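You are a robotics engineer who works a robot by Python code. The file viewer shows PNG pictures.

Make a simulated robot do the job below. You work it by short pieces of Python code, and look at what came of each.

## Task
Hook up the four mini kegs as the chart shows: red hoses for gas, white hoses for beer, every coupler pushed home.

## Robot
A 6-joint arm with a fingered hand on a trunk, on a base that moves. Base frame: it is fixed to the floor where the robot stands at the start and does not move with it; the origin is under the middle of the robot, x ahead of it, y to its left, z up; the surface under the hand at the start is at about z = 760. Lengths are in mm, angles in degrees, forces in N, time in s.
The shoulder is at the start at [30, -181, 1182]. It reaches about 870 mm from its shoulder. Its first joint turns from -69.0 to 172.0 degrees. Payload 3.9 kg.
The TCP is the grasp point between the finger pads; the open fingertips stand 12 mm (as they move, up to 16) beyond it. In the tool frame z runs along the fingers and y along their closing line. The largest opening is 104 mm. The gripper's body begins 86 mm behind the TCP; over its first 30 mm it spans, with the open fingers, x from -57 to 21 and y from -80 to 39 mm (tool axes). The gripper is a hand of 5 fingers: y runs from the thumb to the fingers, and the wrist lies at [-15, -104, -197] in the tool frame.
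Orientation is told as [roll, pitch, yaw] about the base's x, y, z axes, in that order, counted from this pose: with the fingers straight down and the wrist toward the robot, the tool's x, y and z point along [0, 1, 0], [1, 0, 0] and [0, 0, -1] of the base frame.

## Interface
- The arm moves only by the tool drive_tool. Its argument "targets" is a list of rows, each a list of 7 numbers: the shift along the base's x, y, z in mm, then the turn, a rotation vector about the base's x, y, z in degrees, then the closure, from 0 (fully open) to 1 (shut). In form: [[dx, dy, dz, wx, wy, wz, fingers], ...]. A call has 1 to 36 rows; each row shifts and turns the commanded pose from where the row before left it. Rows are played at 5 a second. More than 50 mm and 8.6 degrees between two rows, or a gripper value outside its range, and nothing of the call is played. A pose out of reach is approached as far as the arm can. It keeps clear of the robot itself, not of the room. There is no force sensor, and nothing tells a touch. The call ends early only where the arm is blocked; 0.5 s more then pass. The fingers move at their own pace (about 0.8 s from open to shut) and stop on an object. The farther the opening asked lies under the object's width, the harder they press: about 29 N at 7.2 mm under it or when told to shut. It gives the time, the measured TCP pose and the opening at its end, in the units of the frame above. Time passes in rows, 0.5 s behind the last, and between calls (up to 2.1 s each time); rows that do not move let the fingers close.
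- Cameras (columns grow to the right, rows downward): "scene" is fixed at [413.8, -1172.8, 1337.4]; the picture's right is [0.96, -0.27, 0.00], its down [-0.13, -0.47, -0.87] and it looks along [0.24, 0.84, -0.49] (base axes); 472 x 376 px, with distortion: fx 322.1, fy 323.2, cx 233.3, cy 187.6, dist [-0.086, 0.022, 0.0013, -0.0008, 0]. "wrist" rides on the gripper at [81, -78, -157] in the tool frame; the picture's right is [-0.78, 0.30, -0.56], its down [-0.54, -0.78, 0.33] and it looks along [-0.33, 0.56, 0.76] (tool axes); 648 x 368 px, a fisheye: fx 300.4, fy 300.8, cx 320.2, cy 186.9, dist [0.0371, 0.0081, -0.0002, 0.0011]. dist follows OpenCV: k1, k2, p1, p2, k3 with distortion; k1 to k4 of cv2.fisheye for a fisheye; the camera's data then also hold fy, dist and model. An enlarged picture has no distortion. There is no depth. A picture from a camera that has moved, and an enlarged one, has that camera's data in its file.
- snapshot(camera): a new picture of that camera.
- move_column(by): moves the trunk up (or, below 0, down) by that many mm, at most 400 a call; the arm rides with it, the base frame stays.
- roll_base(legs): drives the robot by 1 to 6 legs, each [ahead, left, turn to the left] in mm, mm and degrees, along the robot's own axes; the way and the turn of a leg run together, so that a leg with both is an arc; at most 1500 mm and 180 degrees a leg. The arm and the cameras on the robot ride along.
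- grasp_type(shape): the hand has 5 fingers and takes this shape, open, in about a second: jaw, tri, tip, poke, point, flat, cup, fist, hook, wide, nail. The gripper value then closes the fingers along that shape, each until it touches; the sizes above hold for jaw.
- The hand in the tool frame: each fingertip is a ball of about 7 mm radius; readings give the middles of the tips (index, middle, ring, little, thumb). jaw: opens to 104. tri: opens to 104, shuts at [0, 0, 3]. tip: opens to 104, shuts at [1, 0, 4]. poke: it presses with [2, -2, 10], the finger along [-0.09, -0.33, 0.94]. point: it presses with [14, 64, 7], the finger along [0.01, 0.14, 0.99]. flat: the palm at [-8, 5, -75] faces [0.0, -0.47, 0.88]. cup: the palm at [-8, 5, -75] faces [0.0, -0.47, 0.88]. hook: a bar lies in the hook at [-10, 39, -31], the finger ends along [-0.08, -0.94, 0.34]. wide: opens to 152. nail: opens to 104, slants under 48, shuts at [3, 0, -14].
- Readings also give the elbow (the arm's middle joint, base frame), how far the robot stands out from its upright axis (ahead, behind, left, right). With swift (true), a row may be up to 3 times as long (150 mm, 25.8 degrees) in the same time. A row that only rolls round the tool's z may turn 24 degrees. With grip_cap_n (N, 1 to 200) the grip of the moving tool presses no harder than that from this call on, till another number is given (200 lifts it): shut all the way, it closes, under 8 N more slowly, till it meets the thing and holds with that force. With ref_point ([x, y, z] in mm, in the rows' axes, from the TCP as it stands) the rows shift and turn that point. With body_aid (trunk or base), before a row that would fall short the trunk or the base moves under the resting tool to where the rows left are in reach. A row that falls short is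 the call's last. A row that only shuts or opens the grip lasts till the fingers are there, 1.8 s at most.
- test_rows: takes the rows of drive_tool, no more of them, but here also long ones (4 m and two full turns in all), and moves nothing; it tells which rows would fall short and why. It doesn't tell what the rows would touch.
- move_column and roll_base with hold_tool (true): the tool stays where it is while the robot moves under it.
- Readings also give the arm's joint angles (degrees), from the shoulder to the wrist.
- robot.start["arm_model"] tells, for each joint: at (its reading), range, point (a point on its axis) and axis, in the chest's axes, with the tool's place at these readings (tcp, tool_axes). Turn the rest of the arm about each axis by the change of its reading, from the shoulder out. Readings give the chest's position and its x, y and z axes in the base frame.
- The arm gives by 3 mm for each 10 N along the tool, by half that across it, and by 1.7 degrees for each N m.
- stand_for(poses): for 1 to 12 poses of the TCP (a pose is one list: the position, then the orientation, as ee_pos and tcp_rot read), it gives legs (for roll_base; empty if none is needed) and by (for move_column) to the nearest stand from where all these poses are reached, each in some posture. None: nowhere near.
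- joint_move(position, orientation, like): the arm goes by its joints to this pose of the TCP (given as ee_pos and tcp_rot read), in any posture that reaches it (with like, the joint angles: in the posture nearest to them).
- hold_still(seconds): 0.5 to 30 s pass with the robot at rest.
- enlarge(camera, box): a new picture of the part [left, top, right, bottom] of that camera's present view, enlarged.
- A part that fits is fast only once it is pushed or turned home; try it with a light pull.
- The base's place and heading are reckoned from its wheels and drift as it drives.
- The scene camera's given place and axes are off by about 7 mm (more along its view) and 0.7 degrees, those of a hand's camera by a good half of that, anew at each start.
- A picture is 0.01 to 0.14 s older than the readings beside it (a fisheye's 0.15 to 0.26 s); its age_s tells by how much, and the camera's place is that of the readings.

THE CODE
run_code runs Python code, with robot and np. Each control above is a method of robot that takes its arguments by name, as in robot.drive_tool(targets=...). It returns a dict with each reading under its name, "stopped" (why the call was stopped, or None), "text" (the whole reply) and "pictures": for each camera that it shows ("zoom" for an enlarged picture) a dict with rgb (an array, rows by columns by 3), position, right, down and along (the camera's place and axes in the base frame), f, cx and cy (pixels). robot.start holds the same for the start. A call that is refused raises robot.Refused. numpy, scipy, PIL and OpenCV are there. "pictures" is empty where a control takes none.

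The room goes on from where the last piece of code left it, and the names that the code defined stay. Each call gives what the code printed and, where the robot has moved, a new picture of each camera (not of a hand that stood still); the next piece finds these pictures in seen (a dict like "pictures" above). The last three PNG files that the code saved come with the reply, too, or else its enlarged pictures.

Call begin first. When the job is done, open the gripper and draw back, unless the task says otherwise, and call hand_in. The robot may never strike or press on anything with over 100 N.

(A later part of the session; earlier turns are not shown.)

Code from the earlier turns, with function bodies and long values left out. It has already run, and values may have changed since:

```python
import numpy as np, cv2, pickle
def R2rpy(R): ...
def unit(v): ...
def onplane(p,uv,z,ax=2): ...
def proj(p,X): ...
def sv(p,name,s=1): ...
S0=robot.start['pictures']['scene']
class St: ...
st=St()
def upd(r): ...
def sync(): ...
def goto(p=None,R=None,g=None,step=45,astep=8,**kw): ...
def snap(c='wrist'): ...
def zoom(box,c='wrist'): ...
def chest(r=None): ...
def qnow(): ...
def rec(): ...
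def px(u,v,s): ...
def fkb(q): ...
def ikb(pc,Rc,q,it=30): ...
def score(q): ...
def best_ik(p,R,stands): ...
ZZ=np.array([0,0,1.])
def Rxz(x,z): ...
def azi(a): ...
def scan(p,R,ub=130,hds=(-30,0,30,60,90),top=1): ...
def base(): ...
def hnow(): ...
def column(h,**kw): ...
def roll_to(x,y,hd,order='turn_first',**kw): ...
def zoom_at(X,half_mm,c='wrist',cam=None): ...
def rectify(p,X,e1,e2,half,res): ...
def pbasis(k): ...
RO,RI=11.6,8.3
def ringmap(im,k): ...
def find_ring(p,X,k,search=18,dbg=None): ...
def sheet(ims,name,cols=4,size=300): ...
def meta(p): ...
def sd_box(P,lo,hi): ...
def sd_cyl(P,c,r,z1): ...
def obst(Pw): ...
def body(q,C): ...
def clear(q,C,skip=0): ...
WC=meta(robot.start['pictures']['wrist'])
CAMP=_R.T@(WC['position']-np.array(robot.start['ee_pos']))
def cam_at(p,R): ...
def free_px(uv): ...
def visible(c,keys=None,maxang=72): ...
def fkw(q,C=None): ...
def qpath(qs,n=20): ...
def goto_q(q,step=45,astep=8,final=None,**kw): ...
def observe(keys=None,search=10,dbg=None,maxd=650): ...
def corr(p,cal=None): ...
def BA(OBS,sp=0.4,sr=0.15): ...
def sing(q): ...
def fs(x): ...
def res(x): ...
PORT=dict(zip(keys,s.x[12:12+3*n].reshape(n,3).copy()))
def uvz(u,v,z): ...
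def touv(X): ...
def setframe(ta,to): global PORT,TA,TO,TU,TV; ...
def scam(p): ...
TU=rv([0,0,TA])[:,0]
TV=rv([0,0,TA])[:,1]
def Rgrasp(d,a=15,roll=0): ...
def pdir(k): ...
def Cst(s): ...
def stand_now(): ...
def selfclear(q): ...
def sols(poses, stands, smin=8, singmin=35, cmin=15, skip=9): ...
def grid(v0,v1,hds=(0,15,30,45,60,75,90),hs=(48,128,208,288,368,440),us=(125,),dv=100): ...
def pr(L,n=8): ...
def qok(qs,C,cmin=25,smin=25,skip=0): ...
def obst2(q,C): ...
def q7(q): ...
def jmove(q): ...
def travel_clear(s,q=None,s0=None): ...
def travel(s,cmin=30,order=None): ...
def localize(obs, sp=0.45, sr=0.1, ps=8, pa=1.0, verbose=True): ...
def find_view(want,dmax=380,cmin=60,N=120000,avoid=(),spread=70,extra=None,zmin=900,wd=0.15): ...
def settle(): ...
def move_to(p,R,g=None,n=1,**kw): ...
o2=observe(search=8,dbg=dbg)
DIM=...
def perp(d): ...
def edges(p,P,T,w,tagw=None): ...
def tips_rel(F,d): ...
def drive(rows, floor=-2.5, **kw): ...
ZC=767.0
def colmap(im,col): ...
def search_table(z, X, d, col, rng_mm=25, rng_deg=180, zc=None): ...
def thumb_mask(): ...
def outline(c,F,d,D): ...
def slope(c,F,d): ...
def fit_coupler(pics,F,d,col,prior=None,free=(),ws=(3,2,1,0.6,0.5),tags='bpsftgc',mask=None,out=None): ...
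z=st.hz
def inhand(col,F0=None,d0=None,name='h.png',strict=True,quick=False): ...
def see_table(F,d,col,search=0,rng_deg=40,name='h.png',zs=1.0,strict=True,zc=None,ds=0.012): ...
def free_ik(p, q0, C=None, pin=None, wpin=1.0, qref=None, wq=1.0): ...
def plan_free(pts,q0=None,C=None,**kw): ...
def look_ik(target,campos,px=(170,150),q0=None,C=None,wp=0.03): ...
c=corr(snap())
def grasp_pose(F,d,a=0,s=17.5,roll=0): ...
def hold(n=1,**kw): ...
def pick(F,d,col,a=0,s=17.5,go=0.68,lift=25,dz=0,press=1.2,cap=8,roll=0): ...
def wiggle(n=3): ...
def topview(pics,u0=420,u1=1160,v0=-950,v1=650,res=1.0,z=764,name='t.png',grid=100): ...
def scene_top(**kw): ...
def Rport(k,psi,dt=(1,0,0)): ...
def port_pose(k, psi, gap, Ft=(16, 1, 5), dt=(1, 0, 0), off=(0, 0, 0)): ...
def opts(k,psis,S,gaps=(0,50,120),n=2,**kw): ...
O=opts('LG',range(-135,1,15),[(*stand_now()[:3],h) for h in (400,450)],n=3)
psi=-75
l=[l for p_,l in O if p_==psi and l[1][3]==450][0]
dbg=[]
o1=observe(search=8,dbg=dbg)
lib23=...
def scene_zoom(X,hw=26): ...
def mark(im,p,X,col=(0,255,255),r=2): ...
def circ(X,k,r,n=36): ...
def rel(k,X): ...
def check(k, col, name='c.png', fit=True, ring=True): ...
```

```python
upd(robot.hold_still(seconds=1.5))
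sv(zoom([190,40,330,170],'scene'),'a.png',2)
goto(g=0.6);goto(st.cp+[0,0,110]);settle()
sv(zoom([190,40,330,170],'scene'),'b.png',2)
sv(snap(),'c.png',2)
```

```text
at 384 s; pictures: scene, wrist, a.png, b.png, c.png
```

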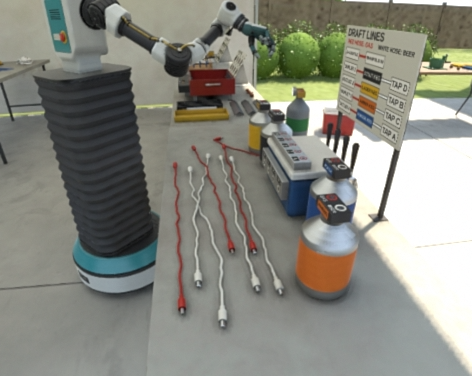

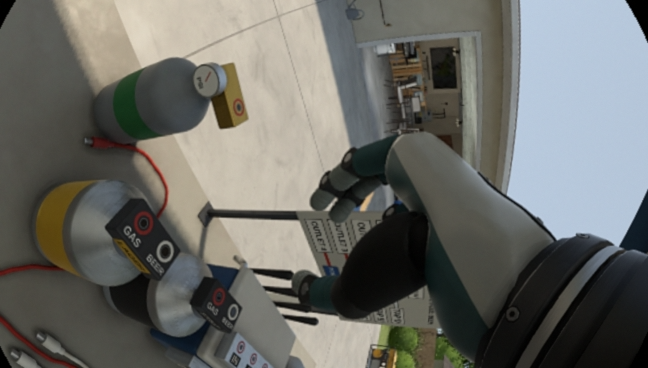

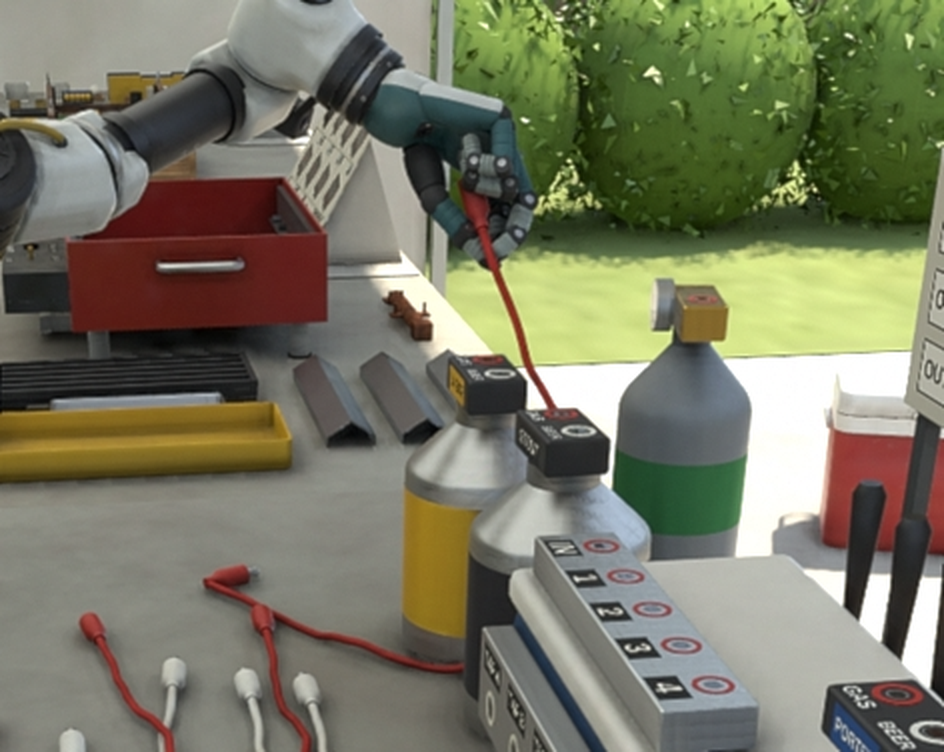

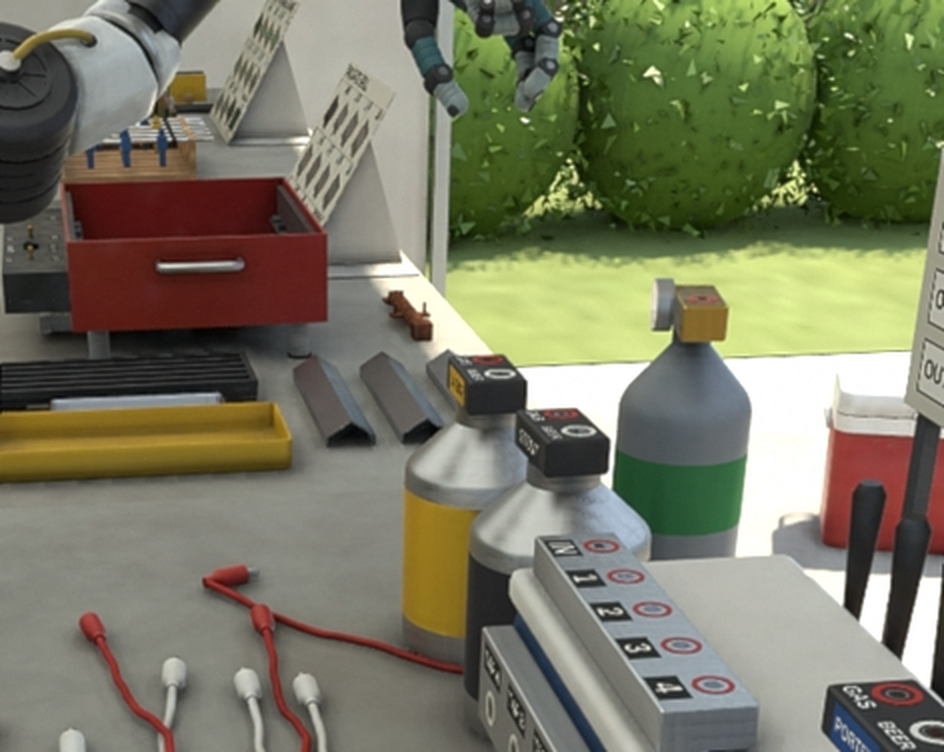

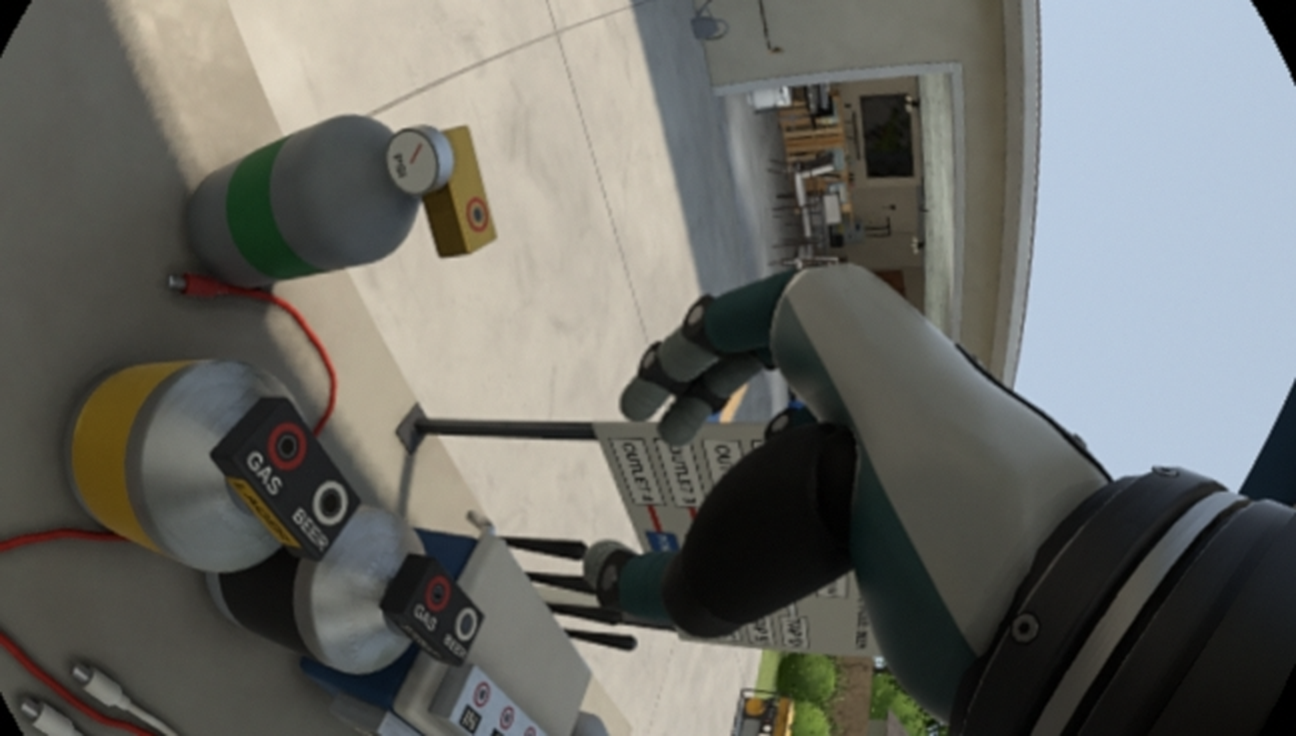

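```python
_=scene_top(v0=-200)
q=look_ik(uvz(700,380,760),uvz(680,380,1120),px=(190,170),wp=0.06);P,R=fkw(q);ok=qok([qnow(),q],chest());print(q,touv(P),touv(P+R@CAMP),ok)
assert ok[0]>60 and ok[1]>25 and ok[2]>25
goto_q(q);settle()
c=corr(snap());z=corr(zoom_at(uvz(700,370,765),90,cam=c));sv(z,'a.png')
```

```text
[  8.98  48.3   92.6   44.07 -86.54  -3.9 ] [760.17 327.24 952.92] [ 680.1   381.35 1119.92] (np.float64(39.31892772995384), np.float64(68.02545806814955), np.float64(259.50513907138685))
Traceback (most recent call last):
  File "code64", line 4, in <module>
    assert ok[0]>60 and ok[1]>25 and ok[2]>25
           ^^^^^^^^^^^^^^^^^^^^^^^^^^^^^^^^^^
AssertionError
at 384 s; pictures: t.png
```

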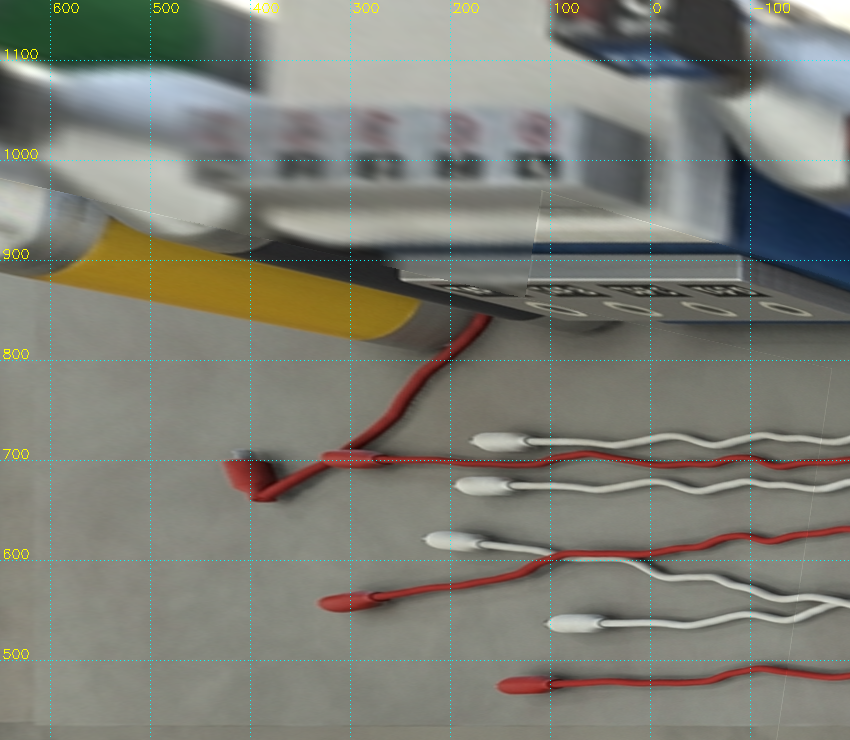

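```python
q=look_ik(uvz(700,380,760),uvz(660,400,1190),px=(190,170),wp=0.06);P,R=fkw(q);ok=qok([qnow(),q],chest());print(q,touv(P),touv(P+R@CAMP),ok)
assert ok[0]>45 and ok[1]>25 and ok[2]>25
goto_q(q);settle()
c=corr(snap());z=corr(zoom_at(uvz(700,360,765),90,cam=c));sv(z,'a.png',1.5)
```

```text
[ 14.53  49.6  101.64  44.35 -98.71  -5.26] [ 752.    347.97 1028.47] [ 660.19  400.97 1189.69] (np.float64(87.16781732522364), np.float64(68.02545806814955), np.float64(255.24646742126015))
at 387 s; pictures: scene, wrist, a.png
```

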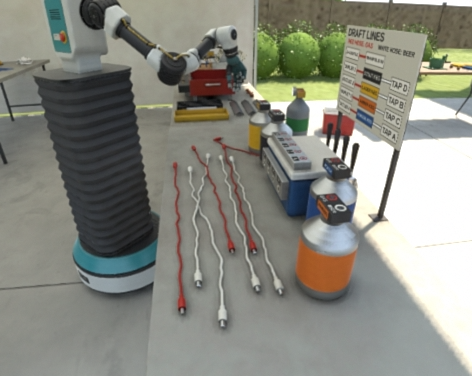

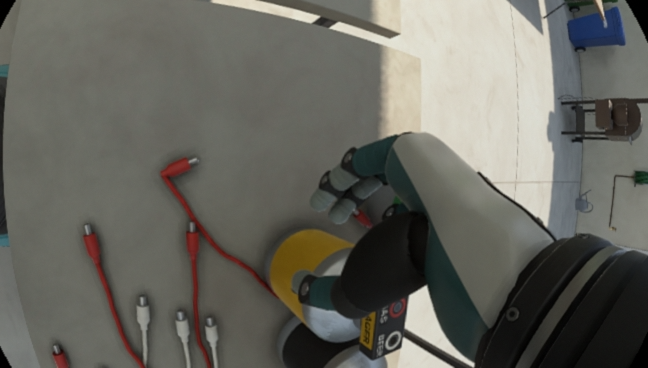

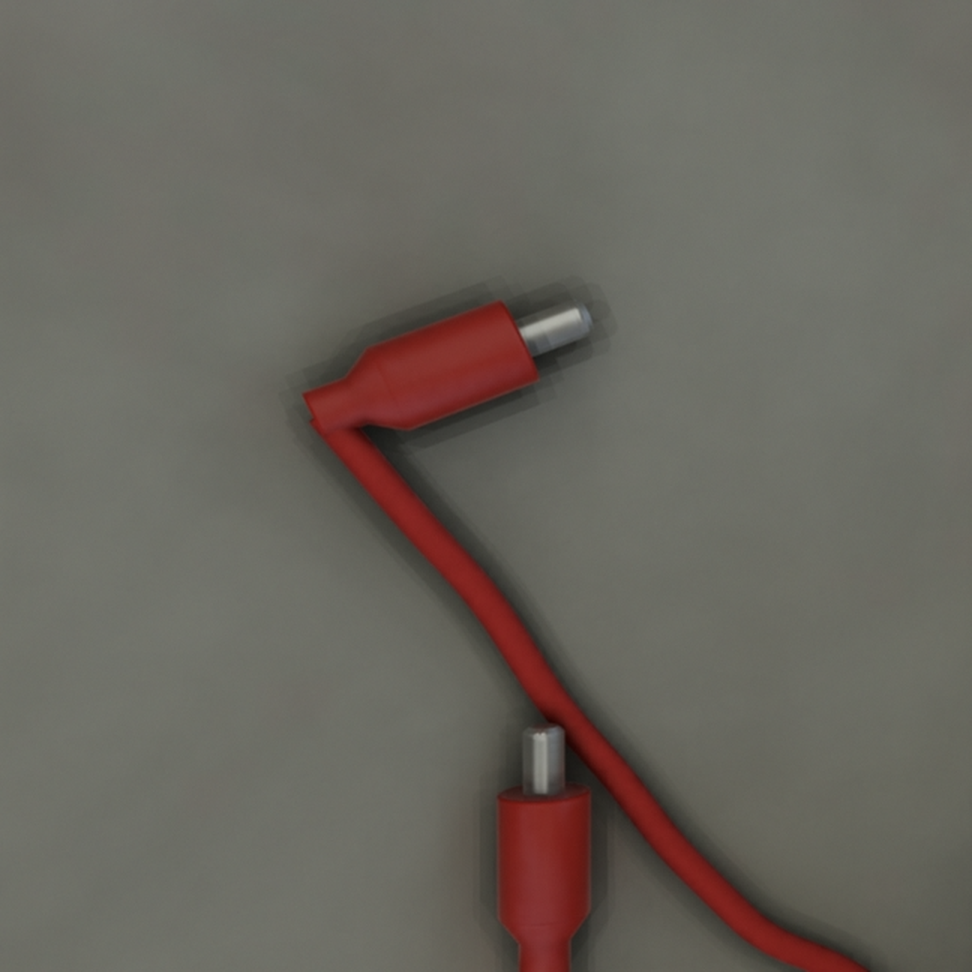

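```python
X=onplane(z,px(450,365,1.5),ZC);d=unit(onplane(z,px(580,322,1.5),ZC)-X)
F,d=see_table(X+14*d,d,'r',search=8)
g,Rg=grasp_pose(F,d);P2=[(g+[0,0,90],Rg),(g,Rg)]
pr(sols(P2,[(*stand_now()[:3],h) for h in (208,288,345,400,450)],smin=3))
print();pr(sols(P2,grid(0,800,us=(115,))),12)
```

```text
table F [697.46 390.4  767.94] az 23.2 dz 0.01 (94, 84, 0.023) score 0.81
10 (121, 409, 45, 450) [  11.   11.   82.  -25. -105.  104.] [ 13.   9.  63. -26. -89. 112.] 42

32 (115, 800, 30, 440) [-14.  52.  84.  15. -77. 102.] [ -2.  38.  62.   2. -64.  96.] 42
26 (115, 800, 15, 368) [ 16.  33.  82.  -4. -89.  75.] [ 17.  27.  67. -10. -75.  78.] 42
25 (115, 700, 30, 440) [ -3.  37.  88.  -0. -90.  97.] [  2.  28.  68.  -9. -74.  97.] 42
23 (115, 800, 15, 208) [-15. 106. 113.  59. -77. 120.] [-35. 114. 109.  54. -61. 135.] 42
21 (115, 800, 15, 208) [ -18.  119.   90. -103.   63.  -78.] [ -38.  126.   86. -102.   49.  -66.] 42
20 (115, 200, 75, 208) [-15. 114.  96. -88.  95. -28.] [-36. 121.  92. -82.  76. -24.] 42
19 (115, 700, 15, 368) [ 20.  18.  85. -19. -96.  74.] [ 18.  15.  71. -22. -81.  80.] 42
19 (115, 600, 30, 440) [  7.  21.  86. -16. -96.  92.] [  9.  16.  67. -21. -80.  98.] 42
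18 (115, 700, 15, 440) [ 18.  16.  73. -21. -84.  79.] [ 21.  13.  52. -26. -67.  87.] 42
17 (115, 600, 45, 440) [-18.  46. 100.  12. -98. 120.] [-10.  32.  80.  -2. -85. 114.] 42
17 (115, 700, 15, 128) [  2. 126. 127.  78. -78. 130.] [-13. 122. 127.  65. -74. 140.] 42
17 (115, 800, 0, 288) [ 39.  13.  78. -21. -94.  56.] [ 34.  12.  69. -23. -81.  62.] 42
at 387 s; pictures: h.png
```

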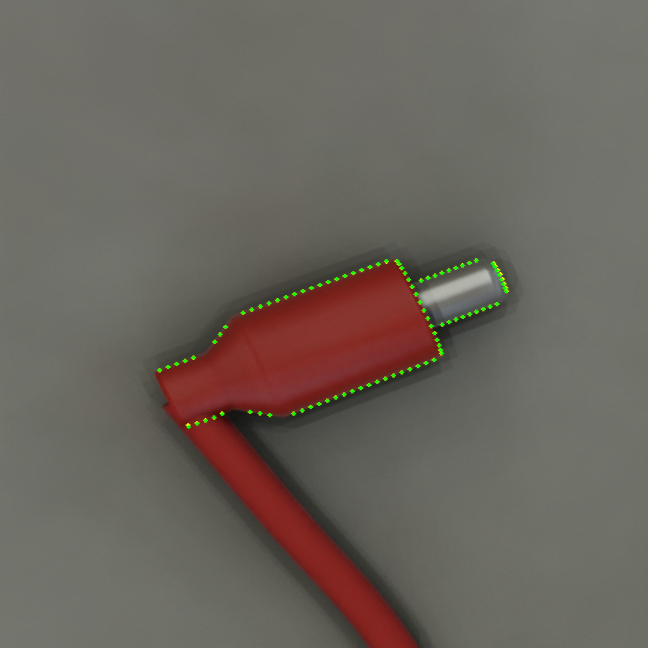

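```python
lib24=r'''
def approach(p,R,cmin=25,smin=25,via=None,skip=0,**kw):
    # joint-space move to a pose, in the present wrist branch, checked against the obstacles
    C=chest(); L=sols([(p,R)],[stand_now()],smin=2,singmin=25,cmin=-50); q0=qnow(); cand=[]
    for l in L:
        q=l[2][0]; qs=[q0]+([] if via is None else list(via))+[q]; c,s,sc=qok(qs,C,skip=skip)
        if c>min(cmin,clear(q0,C,skip)[0]-2) and s>min(smin,sing(q0)[0]-2) and sc>15: cand.append((np.abs(q-q0).sum(),q))
        else: print('  no:',q.round(),round(c),round(s),round(sc))
    assert cand,'no path'
    q=min(cand,key=lambda t:t[0])[1]
    for v in ([] if via is None else via): goto_q(v,**kw)
    sync(); return goto_q(q,final=(np.array(p),R),**kw)
def pick(F,d,col,a=0,s=17.5,go=0.70,lift=25,dz=0,press=1.0,cap=8,roll=0,cap2=15):
    g,Rg=grasp_pose(F,d,a,s,roll); g=g+[0,0,dz]
    move_to(g+[0,0,30],Rg,go); sync(); goto(g+[0,0,9],Rg,step=12); settle()
    F,d=see_table(F,d,col,name=None,zc=ZC+dz,zs=0.4 if dz==0 else 3,ds=0.012 if dz==0 else 0.1); ims=[st.im]
    g,Rg=grasp_pose(F,d,a,s,roll); g=g+[0,0,dz]
    sync(); goto(g+[0,0,3],Rg); e=(g+[0,0,3]-st.p)*0.6; e[2]*=0.7; goto(g-[0,0,press]+np.clip(e,-2,2),Rg); e=st.p-g; print('down',e@np.array([d,np.cross(d,ZZ),ZZ]).T)
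    if e[2]>2.0:
        sv(zoom([255,170,385,310]),'h.png'); goto(st.cp+[0,0,15]); raise RuntimeError('fingers did not get down')
    st.Ft=st.R.T@(F-st.p); st.dt=st.R.T@d
    goto(g=0.78,grip_cap_n=cap); st.g=1.0; hold(); hold(5); hold(4)
    print('closed',st.r['finger_gap'],st.p-g)
    goto(st.cp+[0,0,lift],step=8); hold(2,grip_cap_n=cap2); settle()
    assert st.r['finger_gap']>5,'empty hand'
    ims.append(inhand(col,name=None,strict=False)); print(st.r['fingertips']); sheet(ims,'h.png',cols=2,size=560)
'''
open('lib24.py','w').write(lib24); exec(lib24)
approach(g+[0,0,90],Rg)
pick(F,d,'r')
```

```text
table F [698.59 391.02 767.82] az 22.7 dz -0.02 (108, 94, 0.034) score 0.0
down [0.4  0.17 0.2 ]
closed 14.7 [ 0.43 -0.07  0.4 ]
inhand F [14.23  2.86  6.  ] tip [27.72  3.32  6.21] tilt 0.9 yaw 1.9 (75, 61, 0.038) gap 14.3
[[7.1, 15.8, 3.5], [-7.4, 14.1, 3.7], [-24.2, -3.1, -65.1], [-37.1, -6.5, -70.2], [1.8, -12.1, 1.6]]
at 402 s; pictures: scene, wrist, h.png
```

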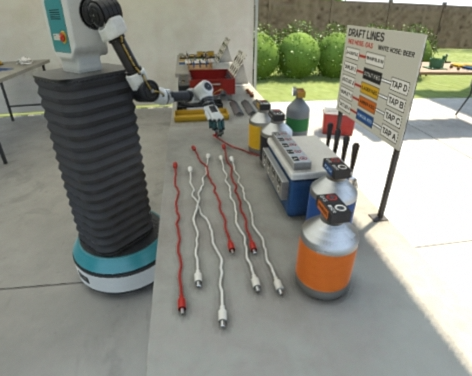

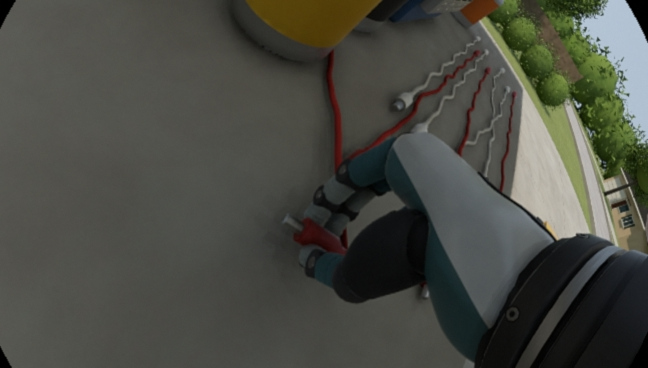

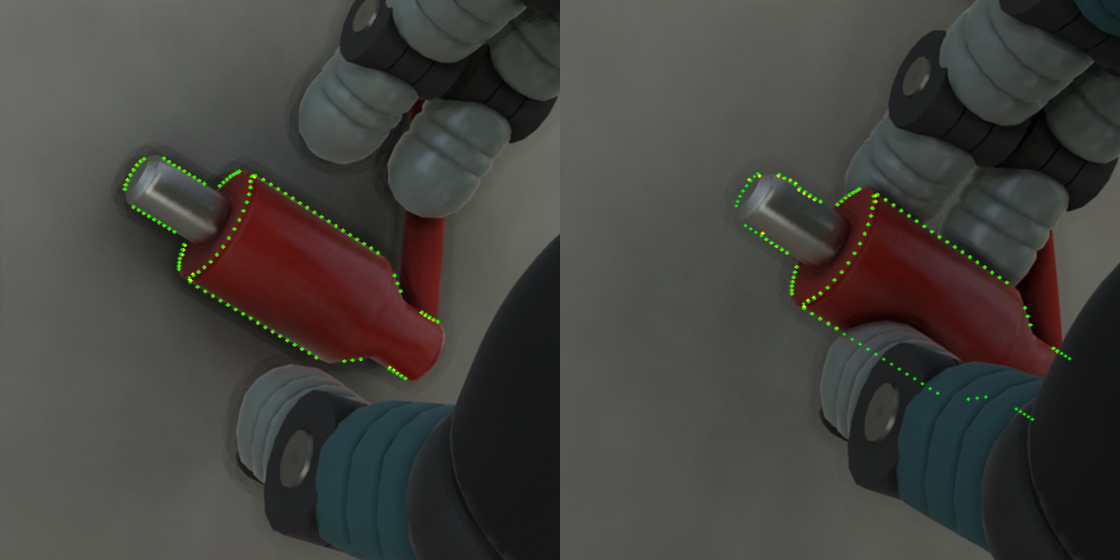

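```python
st.Ft0=st.Ft.copy()
G=grid(-900,100,us=(115,),hds=(15,30,45,60,75))
O=opts('PG',(-40,-20,0,20),G,gaps=(0,60,130),n=5)
```

```text
psi -40
42 (115, 0, 15, 128) [ 52.  45.  93.  16. -43. -67.] [ 76.  40.  87.  20. -60. -82.] 8
42 (115, -200, 30, 208) [ 32.  37.  95. -19. -45. -42.] [ 50.  37.  99.  -6. -61. -60.] 29
41 (115, -500, 60, 208) [ 30.  42.  91. -36. -67. -25.] [ 49.  42.  93. -28. -74. -46.] 29
40 (115, -500, 60, 288) [ 24.  35.  78. -48. -57. -14.] [ 35.  38.  87. -36. -66. -34.] 29
39 (115, -700, 75, 128) [ 57.  42.  76. -41. -72. -34.] [ 80.  38.  69. -43. -71. -51.] 15
psi -20
42 (115, -100, 15, 128) [ 51.  45. 100.  40. -44. -83.] [ 74.  40.  94.  40. -63. -89.] 5
41 (115, -600, 60, 208) [ 34.  36.  91. -28. -50. -37.] [ 52.  36.  94. -16. -63. -56.] 27
39 (115, -700, 75, 288) [ 24.  42.  70. -44. -45.  -9.] [ 34.  46.  81. -27. -55. -31.] 27
38 (115, -800, 75, 128) [ 61.  37.  75. -32. -56. -42.] [ 82.  33.  68. -30. -60. -60.] 15
38 (115, -100, 15, 208) [ 40.  37.  91.  40. -34. -93.] [ 57.  38.  92.  40. -51. -91.] 27
psi 0
41 (115, -200, 15, 128) [  56.   41.   99.   64.  -50. -103.] [  78.   36.   93.   59.  -67. -100.] 8
39 (115, -200, 15, 208) [  45.   35.   90.   69.  -43. -118.] [  61.   35.   90.   61.  -56. -107.] 31
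39 (115, -500, 45, 208) [ 30.  40. 102.  13. -35. -65.] [ 48.  41. 104.  23. -54. -73.] 31
37 (115, -800, 75, 208) [ 37.  45.  77. -17. -34. -38.] [ 54.  45.  81.  -2. -49. -60.] 31
36 (115, -700, 60, 208) [ 41.  31.  86.  -7. -36. -59.] [ 57.  32.  89.   3. -53. -72.] 31
at 402 s; pictures: none, as the robot has not moved
```

```python
goto(uvz(640,370,900),step=25);print(qnow())
travel((115,0,45,450));settle();inhand('r',strict=False)
_=scene_top(v0=-700)
```

```text
[   5.3    9.7   97.8  -27.6 -114.3  100.8]
stand [119.  -4.  44. 450.] turn_first 134
inhand F [14.07  2.5   4.14] tip [27.55  3.2   3.96] tilt -0.8 yaw 2.9 (83, 72, 0.04) gap 13.5
at 408 s; pictures: scene, wrist, h.png, t.png
```

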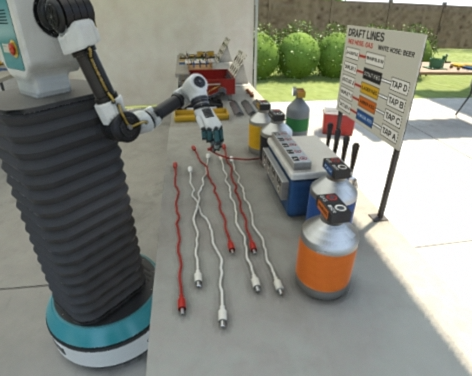

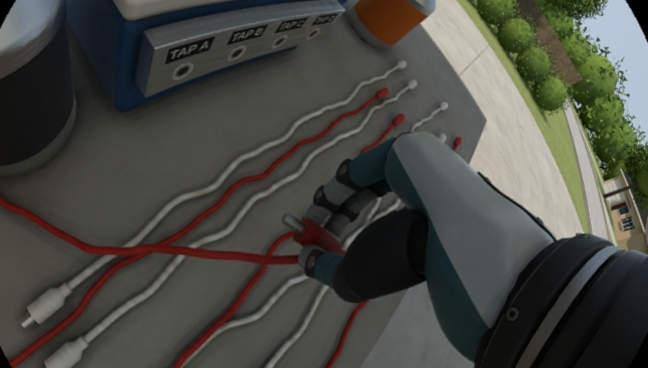

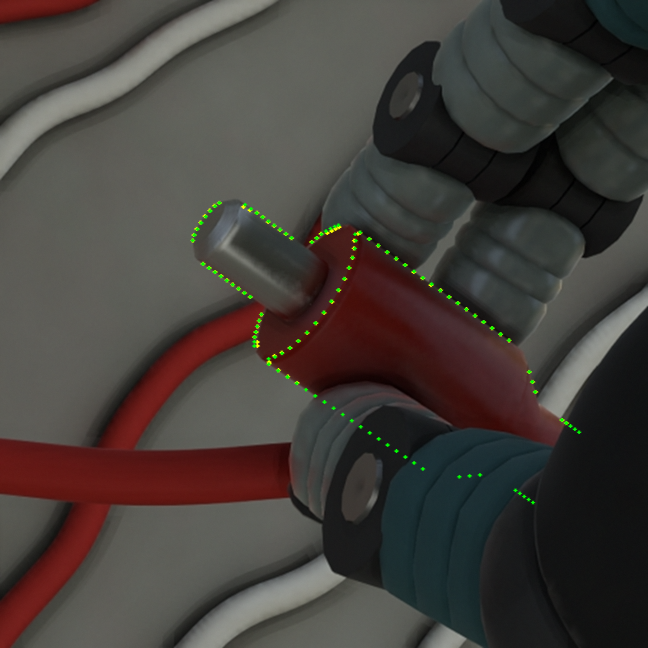

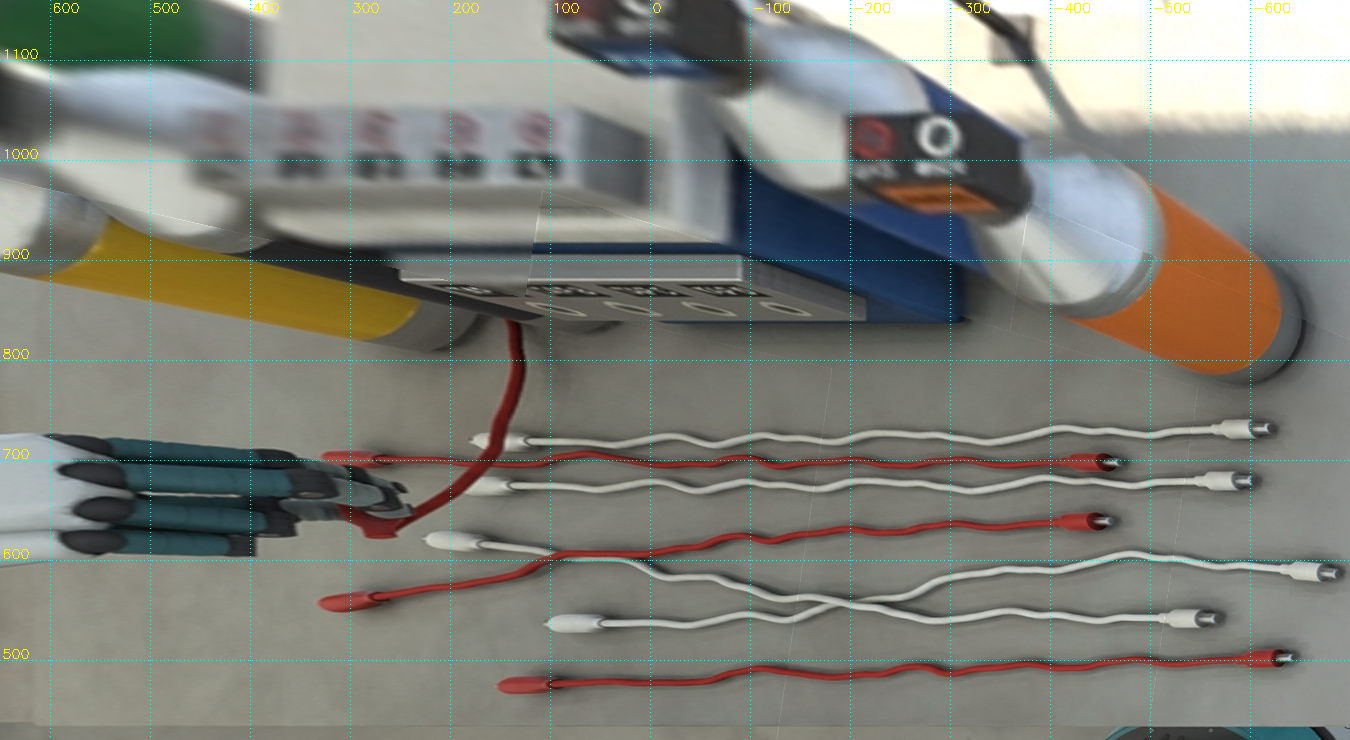

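```python
travel((115,-250,45,450));settle();inhand('r',name=None);sv(snap(),'a.png',1.5)
travel((115,-450,45,450));settle();inhand('r',name=None);sv(snap(),'b.png',1.5)
_=scene_top(v0=-700)
```

```text
stand [ 115. -255.   46.  450.] turn_first 134
inhand F [13.68  2.98  7.  ] tip [27.16  3.6   6.85] tilt -0.6 yaw 2.7 (81, 67, 0.047) gap 13.5
stand [ 115. -448.   45.  450.] turn_first 122
inhand F [14.45  3.36  6.53] tip [27.94  3.88  6.41] tilt -0.5 yaw 2.2 (83, 67, 0.05) gap 13.4
at 415 s; pictures: scene, wrist, a.png, b.png, t.png
```

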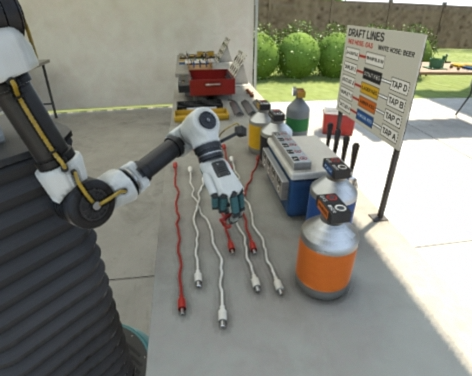

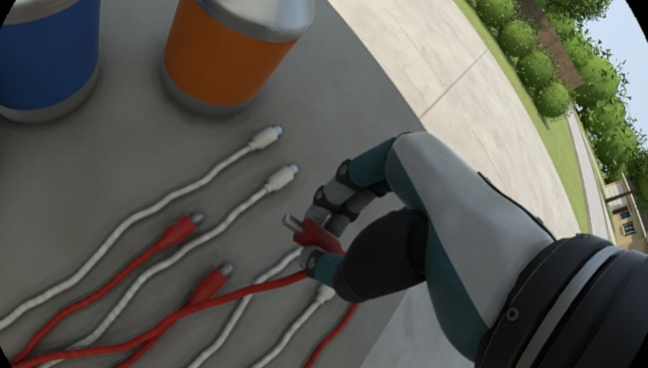

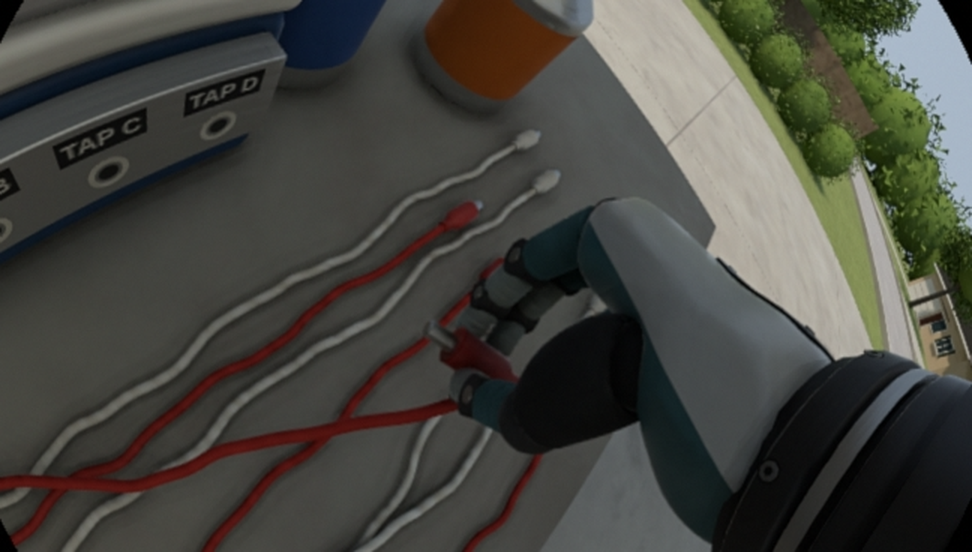

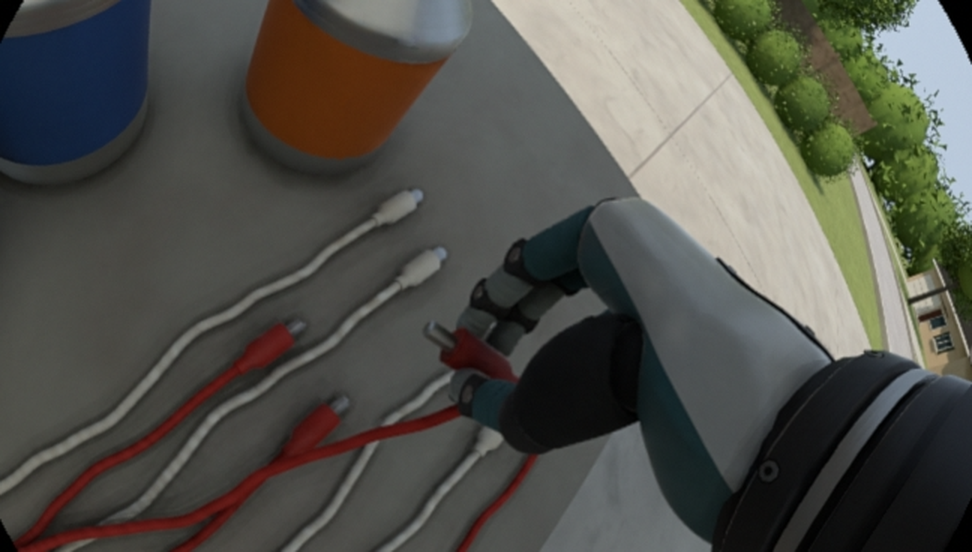

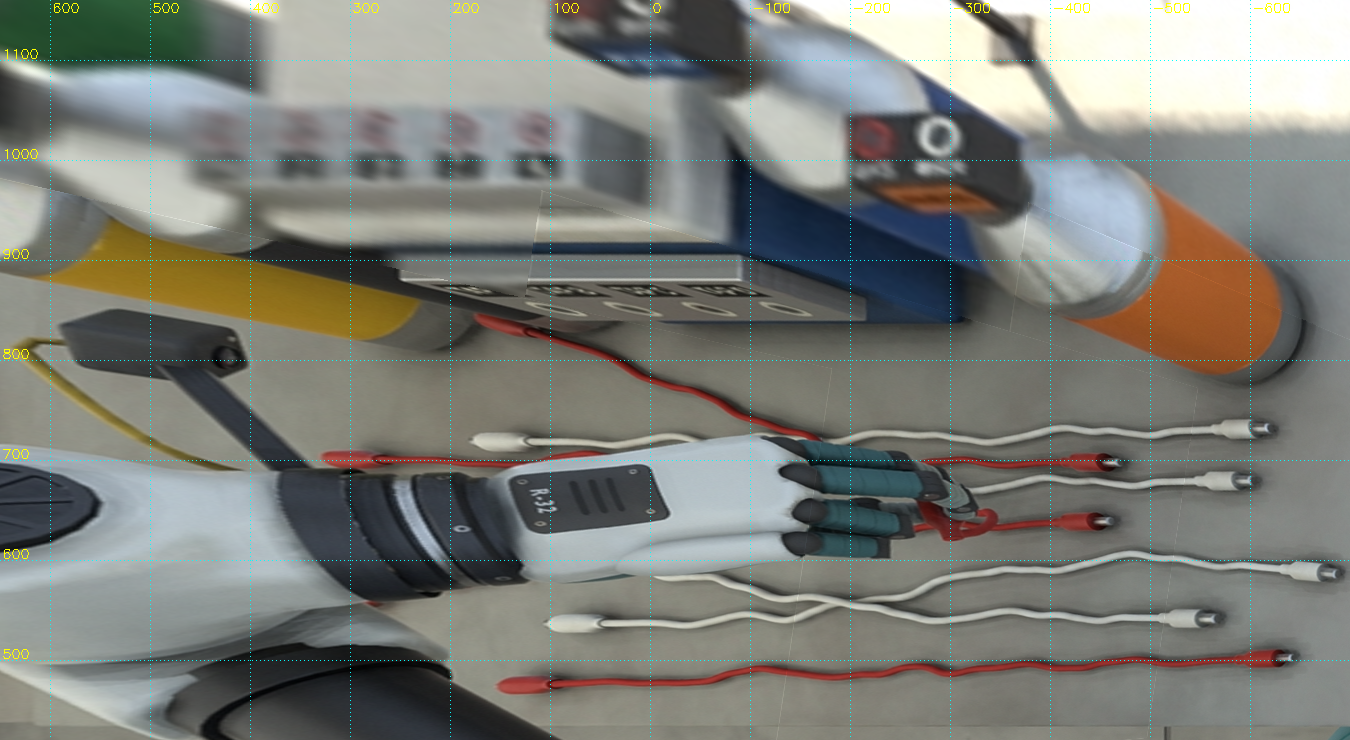

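```python
travel((0,-700,45,450));settle();inhand('r',name=None)
_=scene_top(v0=-800)
```

```text
stand [  -2. -698.   45.  450.] move_first 123
inhand F [12.78  4.06  6.64] tip [26.25  4.94  6.56] tilt -0.4 yaw 3.7 (79, 63, 0.041) gap 13.8
at 418 s; pictures: scene, wrist, t.png
```

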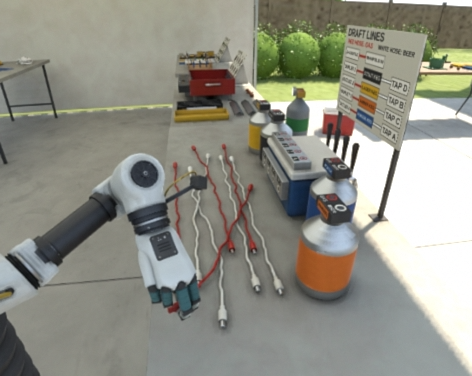

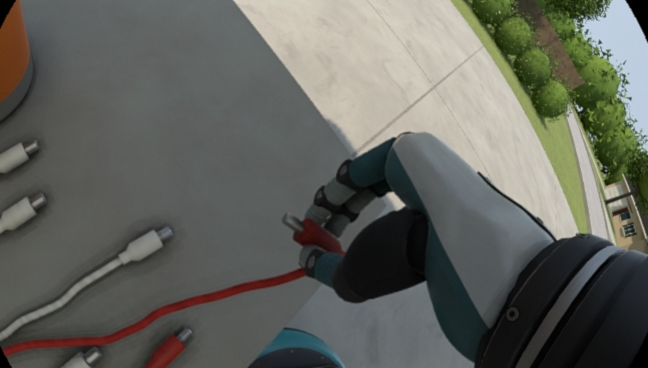

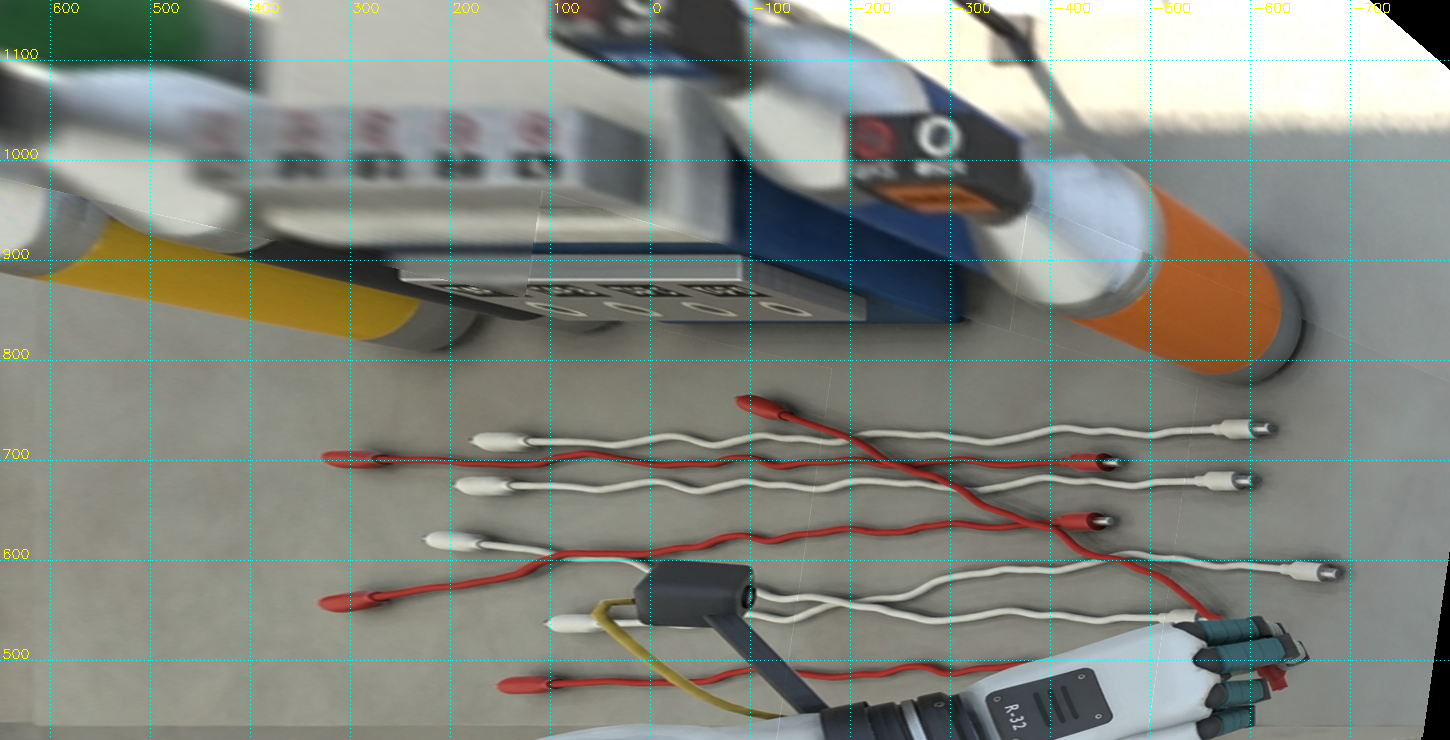

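```python
travel((-10,-775,45,450));settle()
_=scene_top(v0=-800)
travel((110,-500,45,450));settle();inhand('r',name=None)
O=opts('PG',(-20,-10,0,10),[(*stand_now()[:3],h) for h in (208,288,345)],gaps=(0,60,150),n=3)
print(qnow(),touv(st.p))
```

```text
stand [ -12. -781.   45.  450.] turn_first 133
stand [ 112. -498.   45.  450.] turn_first 116
inhand F [12.66  4.88  5.25] tip [26.15  5.5   5.27] tilt 0.1 yaw 2.7 (80, 60, 0.04) gap 13.7
psi -20
29 (112, -498, 45, 208) [ 37.  24.  94. -21. -44. -54.] [ 58.  24.  97. -10. -62. -71.] 21
26 (112, -498, 45, 288) [ 30.  21.  79. -37. -29. -38.] [ 44.  22.  91. -17. -49. -63.] 25
17 (112, -498, 45, 345) [ 27.  21.  66. -59. -21. -14.] [ 36.  21.  85. -23. -41. -56.] 25
psi -10
37 (112, -498, 45, 208) [ 33.  32.  99.  -4. -40. -59.] [ 54.  33. 101.   7. -60. -73.] 27
27 (112, -498, 45, 288) [ 26.  26.  85. -17. -24. -52.] [ 40.  30.  96.   1. -47. -69.] 27
20 (112, -498, 45, 208) [-36. 127.  94. -26. -51.  68.] [-15. 125.  98. -11. -36.  48.] 27
psi 0
36 (112, -498, 45, 208) [ 28.  41. 101.  13. -33. -64.] [ 50.  43. 104.  25. -55. -74.] 30
26 (112, -498, 45, 288) [ 23.  33.  89.  10. -21. -71.] [ 36.  39.  99.  20. -42. -74.] 30
17 (112, -498, 45, 345) [ 21.  28.  80.  10. -12. -75.] [ 29.  35.  94.  17. -34. -75.] 30
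psi 10
27 (112, -498, 45, 208) [ 25.  51. 101.  35. -25. -75.] [ 46.  53. 103.  45. -47. -80.] 9
24 (112, -498, 45, 288) [ 21.  41.  91.  43. -19. -94.] [ 33.  48.  99.  41. -37. -83.] 9
18 (112, -498, 45, 345) [  19.   37.   84.   56.  -15. -112.] [ 27.  44.  95.  41. -30. -88.] 9
[   5.4    9.6   97.7  -27.7 -114.3  100.8] [ 626.03 -530.04  901.  ]
at 424 s; pictures: scene, wrist, t.png
```

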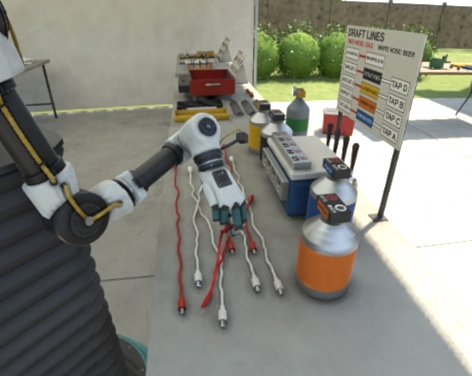

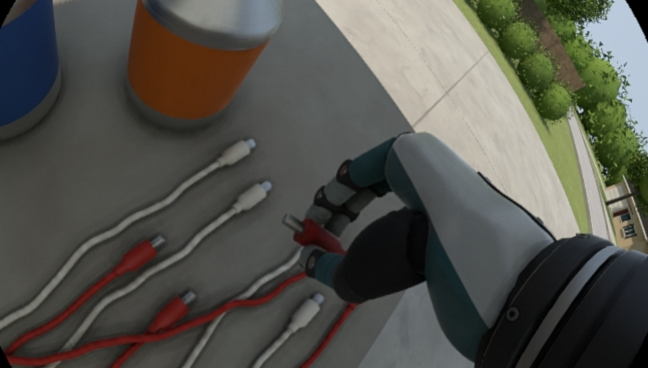

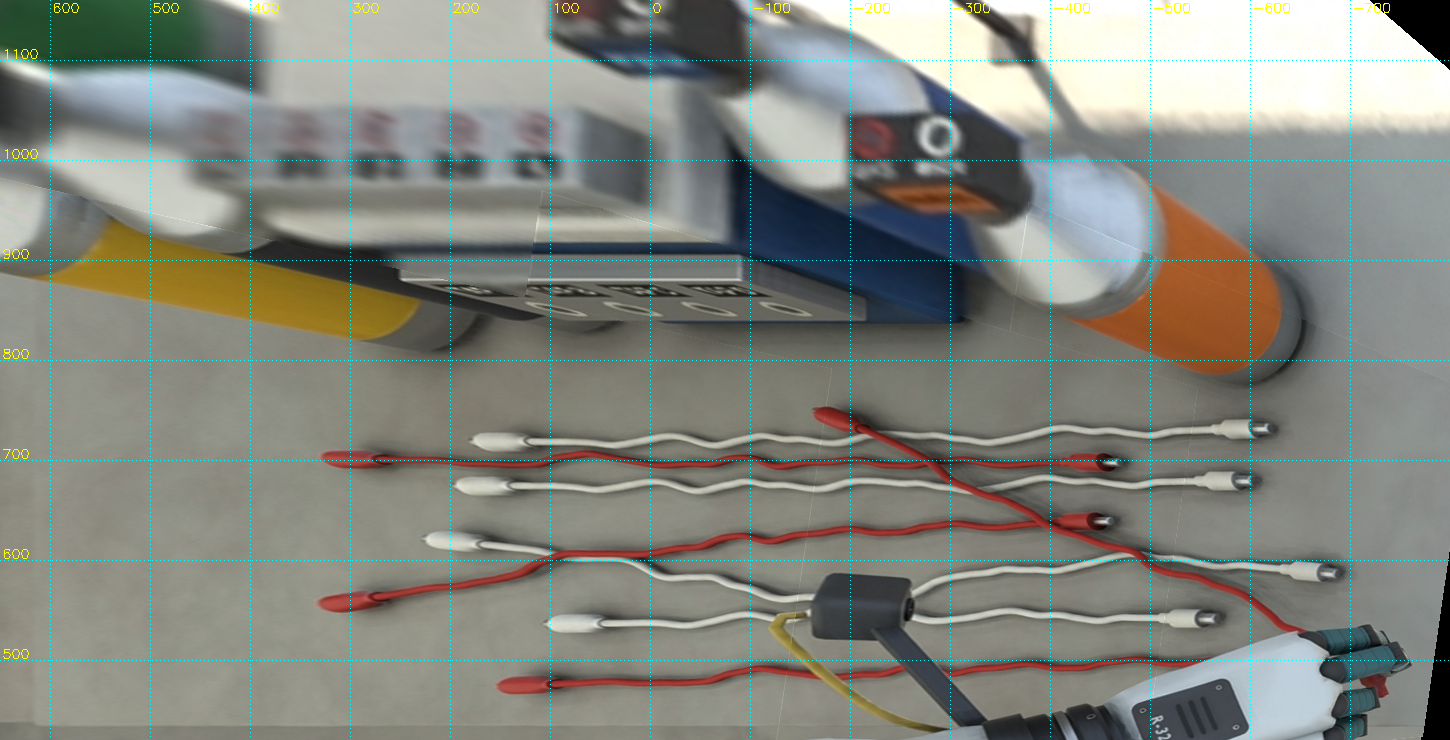

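```python
q=find_view(['PG','PB','AG','M4'],dmax=420,spread=85,zmin=1020,wd=0.2);print(q,touv(fkw(q)[0]),R2rpy(fkw(q)[1]),qok([qnow(),q],chest()))
goto_q(q,step=25,astep=6);settle()
dbg=[];o1=observe(search=24,dbg=dbg);sheet(dbg,'a.png');localize([o1],ps=25,pa=2)
inhand('r',strict=False)
```

```text
[ 24.6   12.68 100.09 -13.26 -99.47 109.53] [ 755.58 -380.52 1058.1 ] [ 34.66  18.74 -64.09] (np.float64(95.21908110484044), np.float64(154.58820789412155), np.float64(54.717476910138856))
loc [['IN', 'M1', 'M2', 'M3', 'M4', 'PG', 'PB', 'AG', 'AB']] shift [ 2.74 -7.3   0.  ] dyaw -0.43 maxres 3.3
inhand F [13.08  4.24  5.28] tip [26.56  4.83  5.26] tilt -0.1 yaw 2.5 (79, 66, 0.042) gap 13.5
at 428 s; pictures: scene, wrist, a.png, h.png
```

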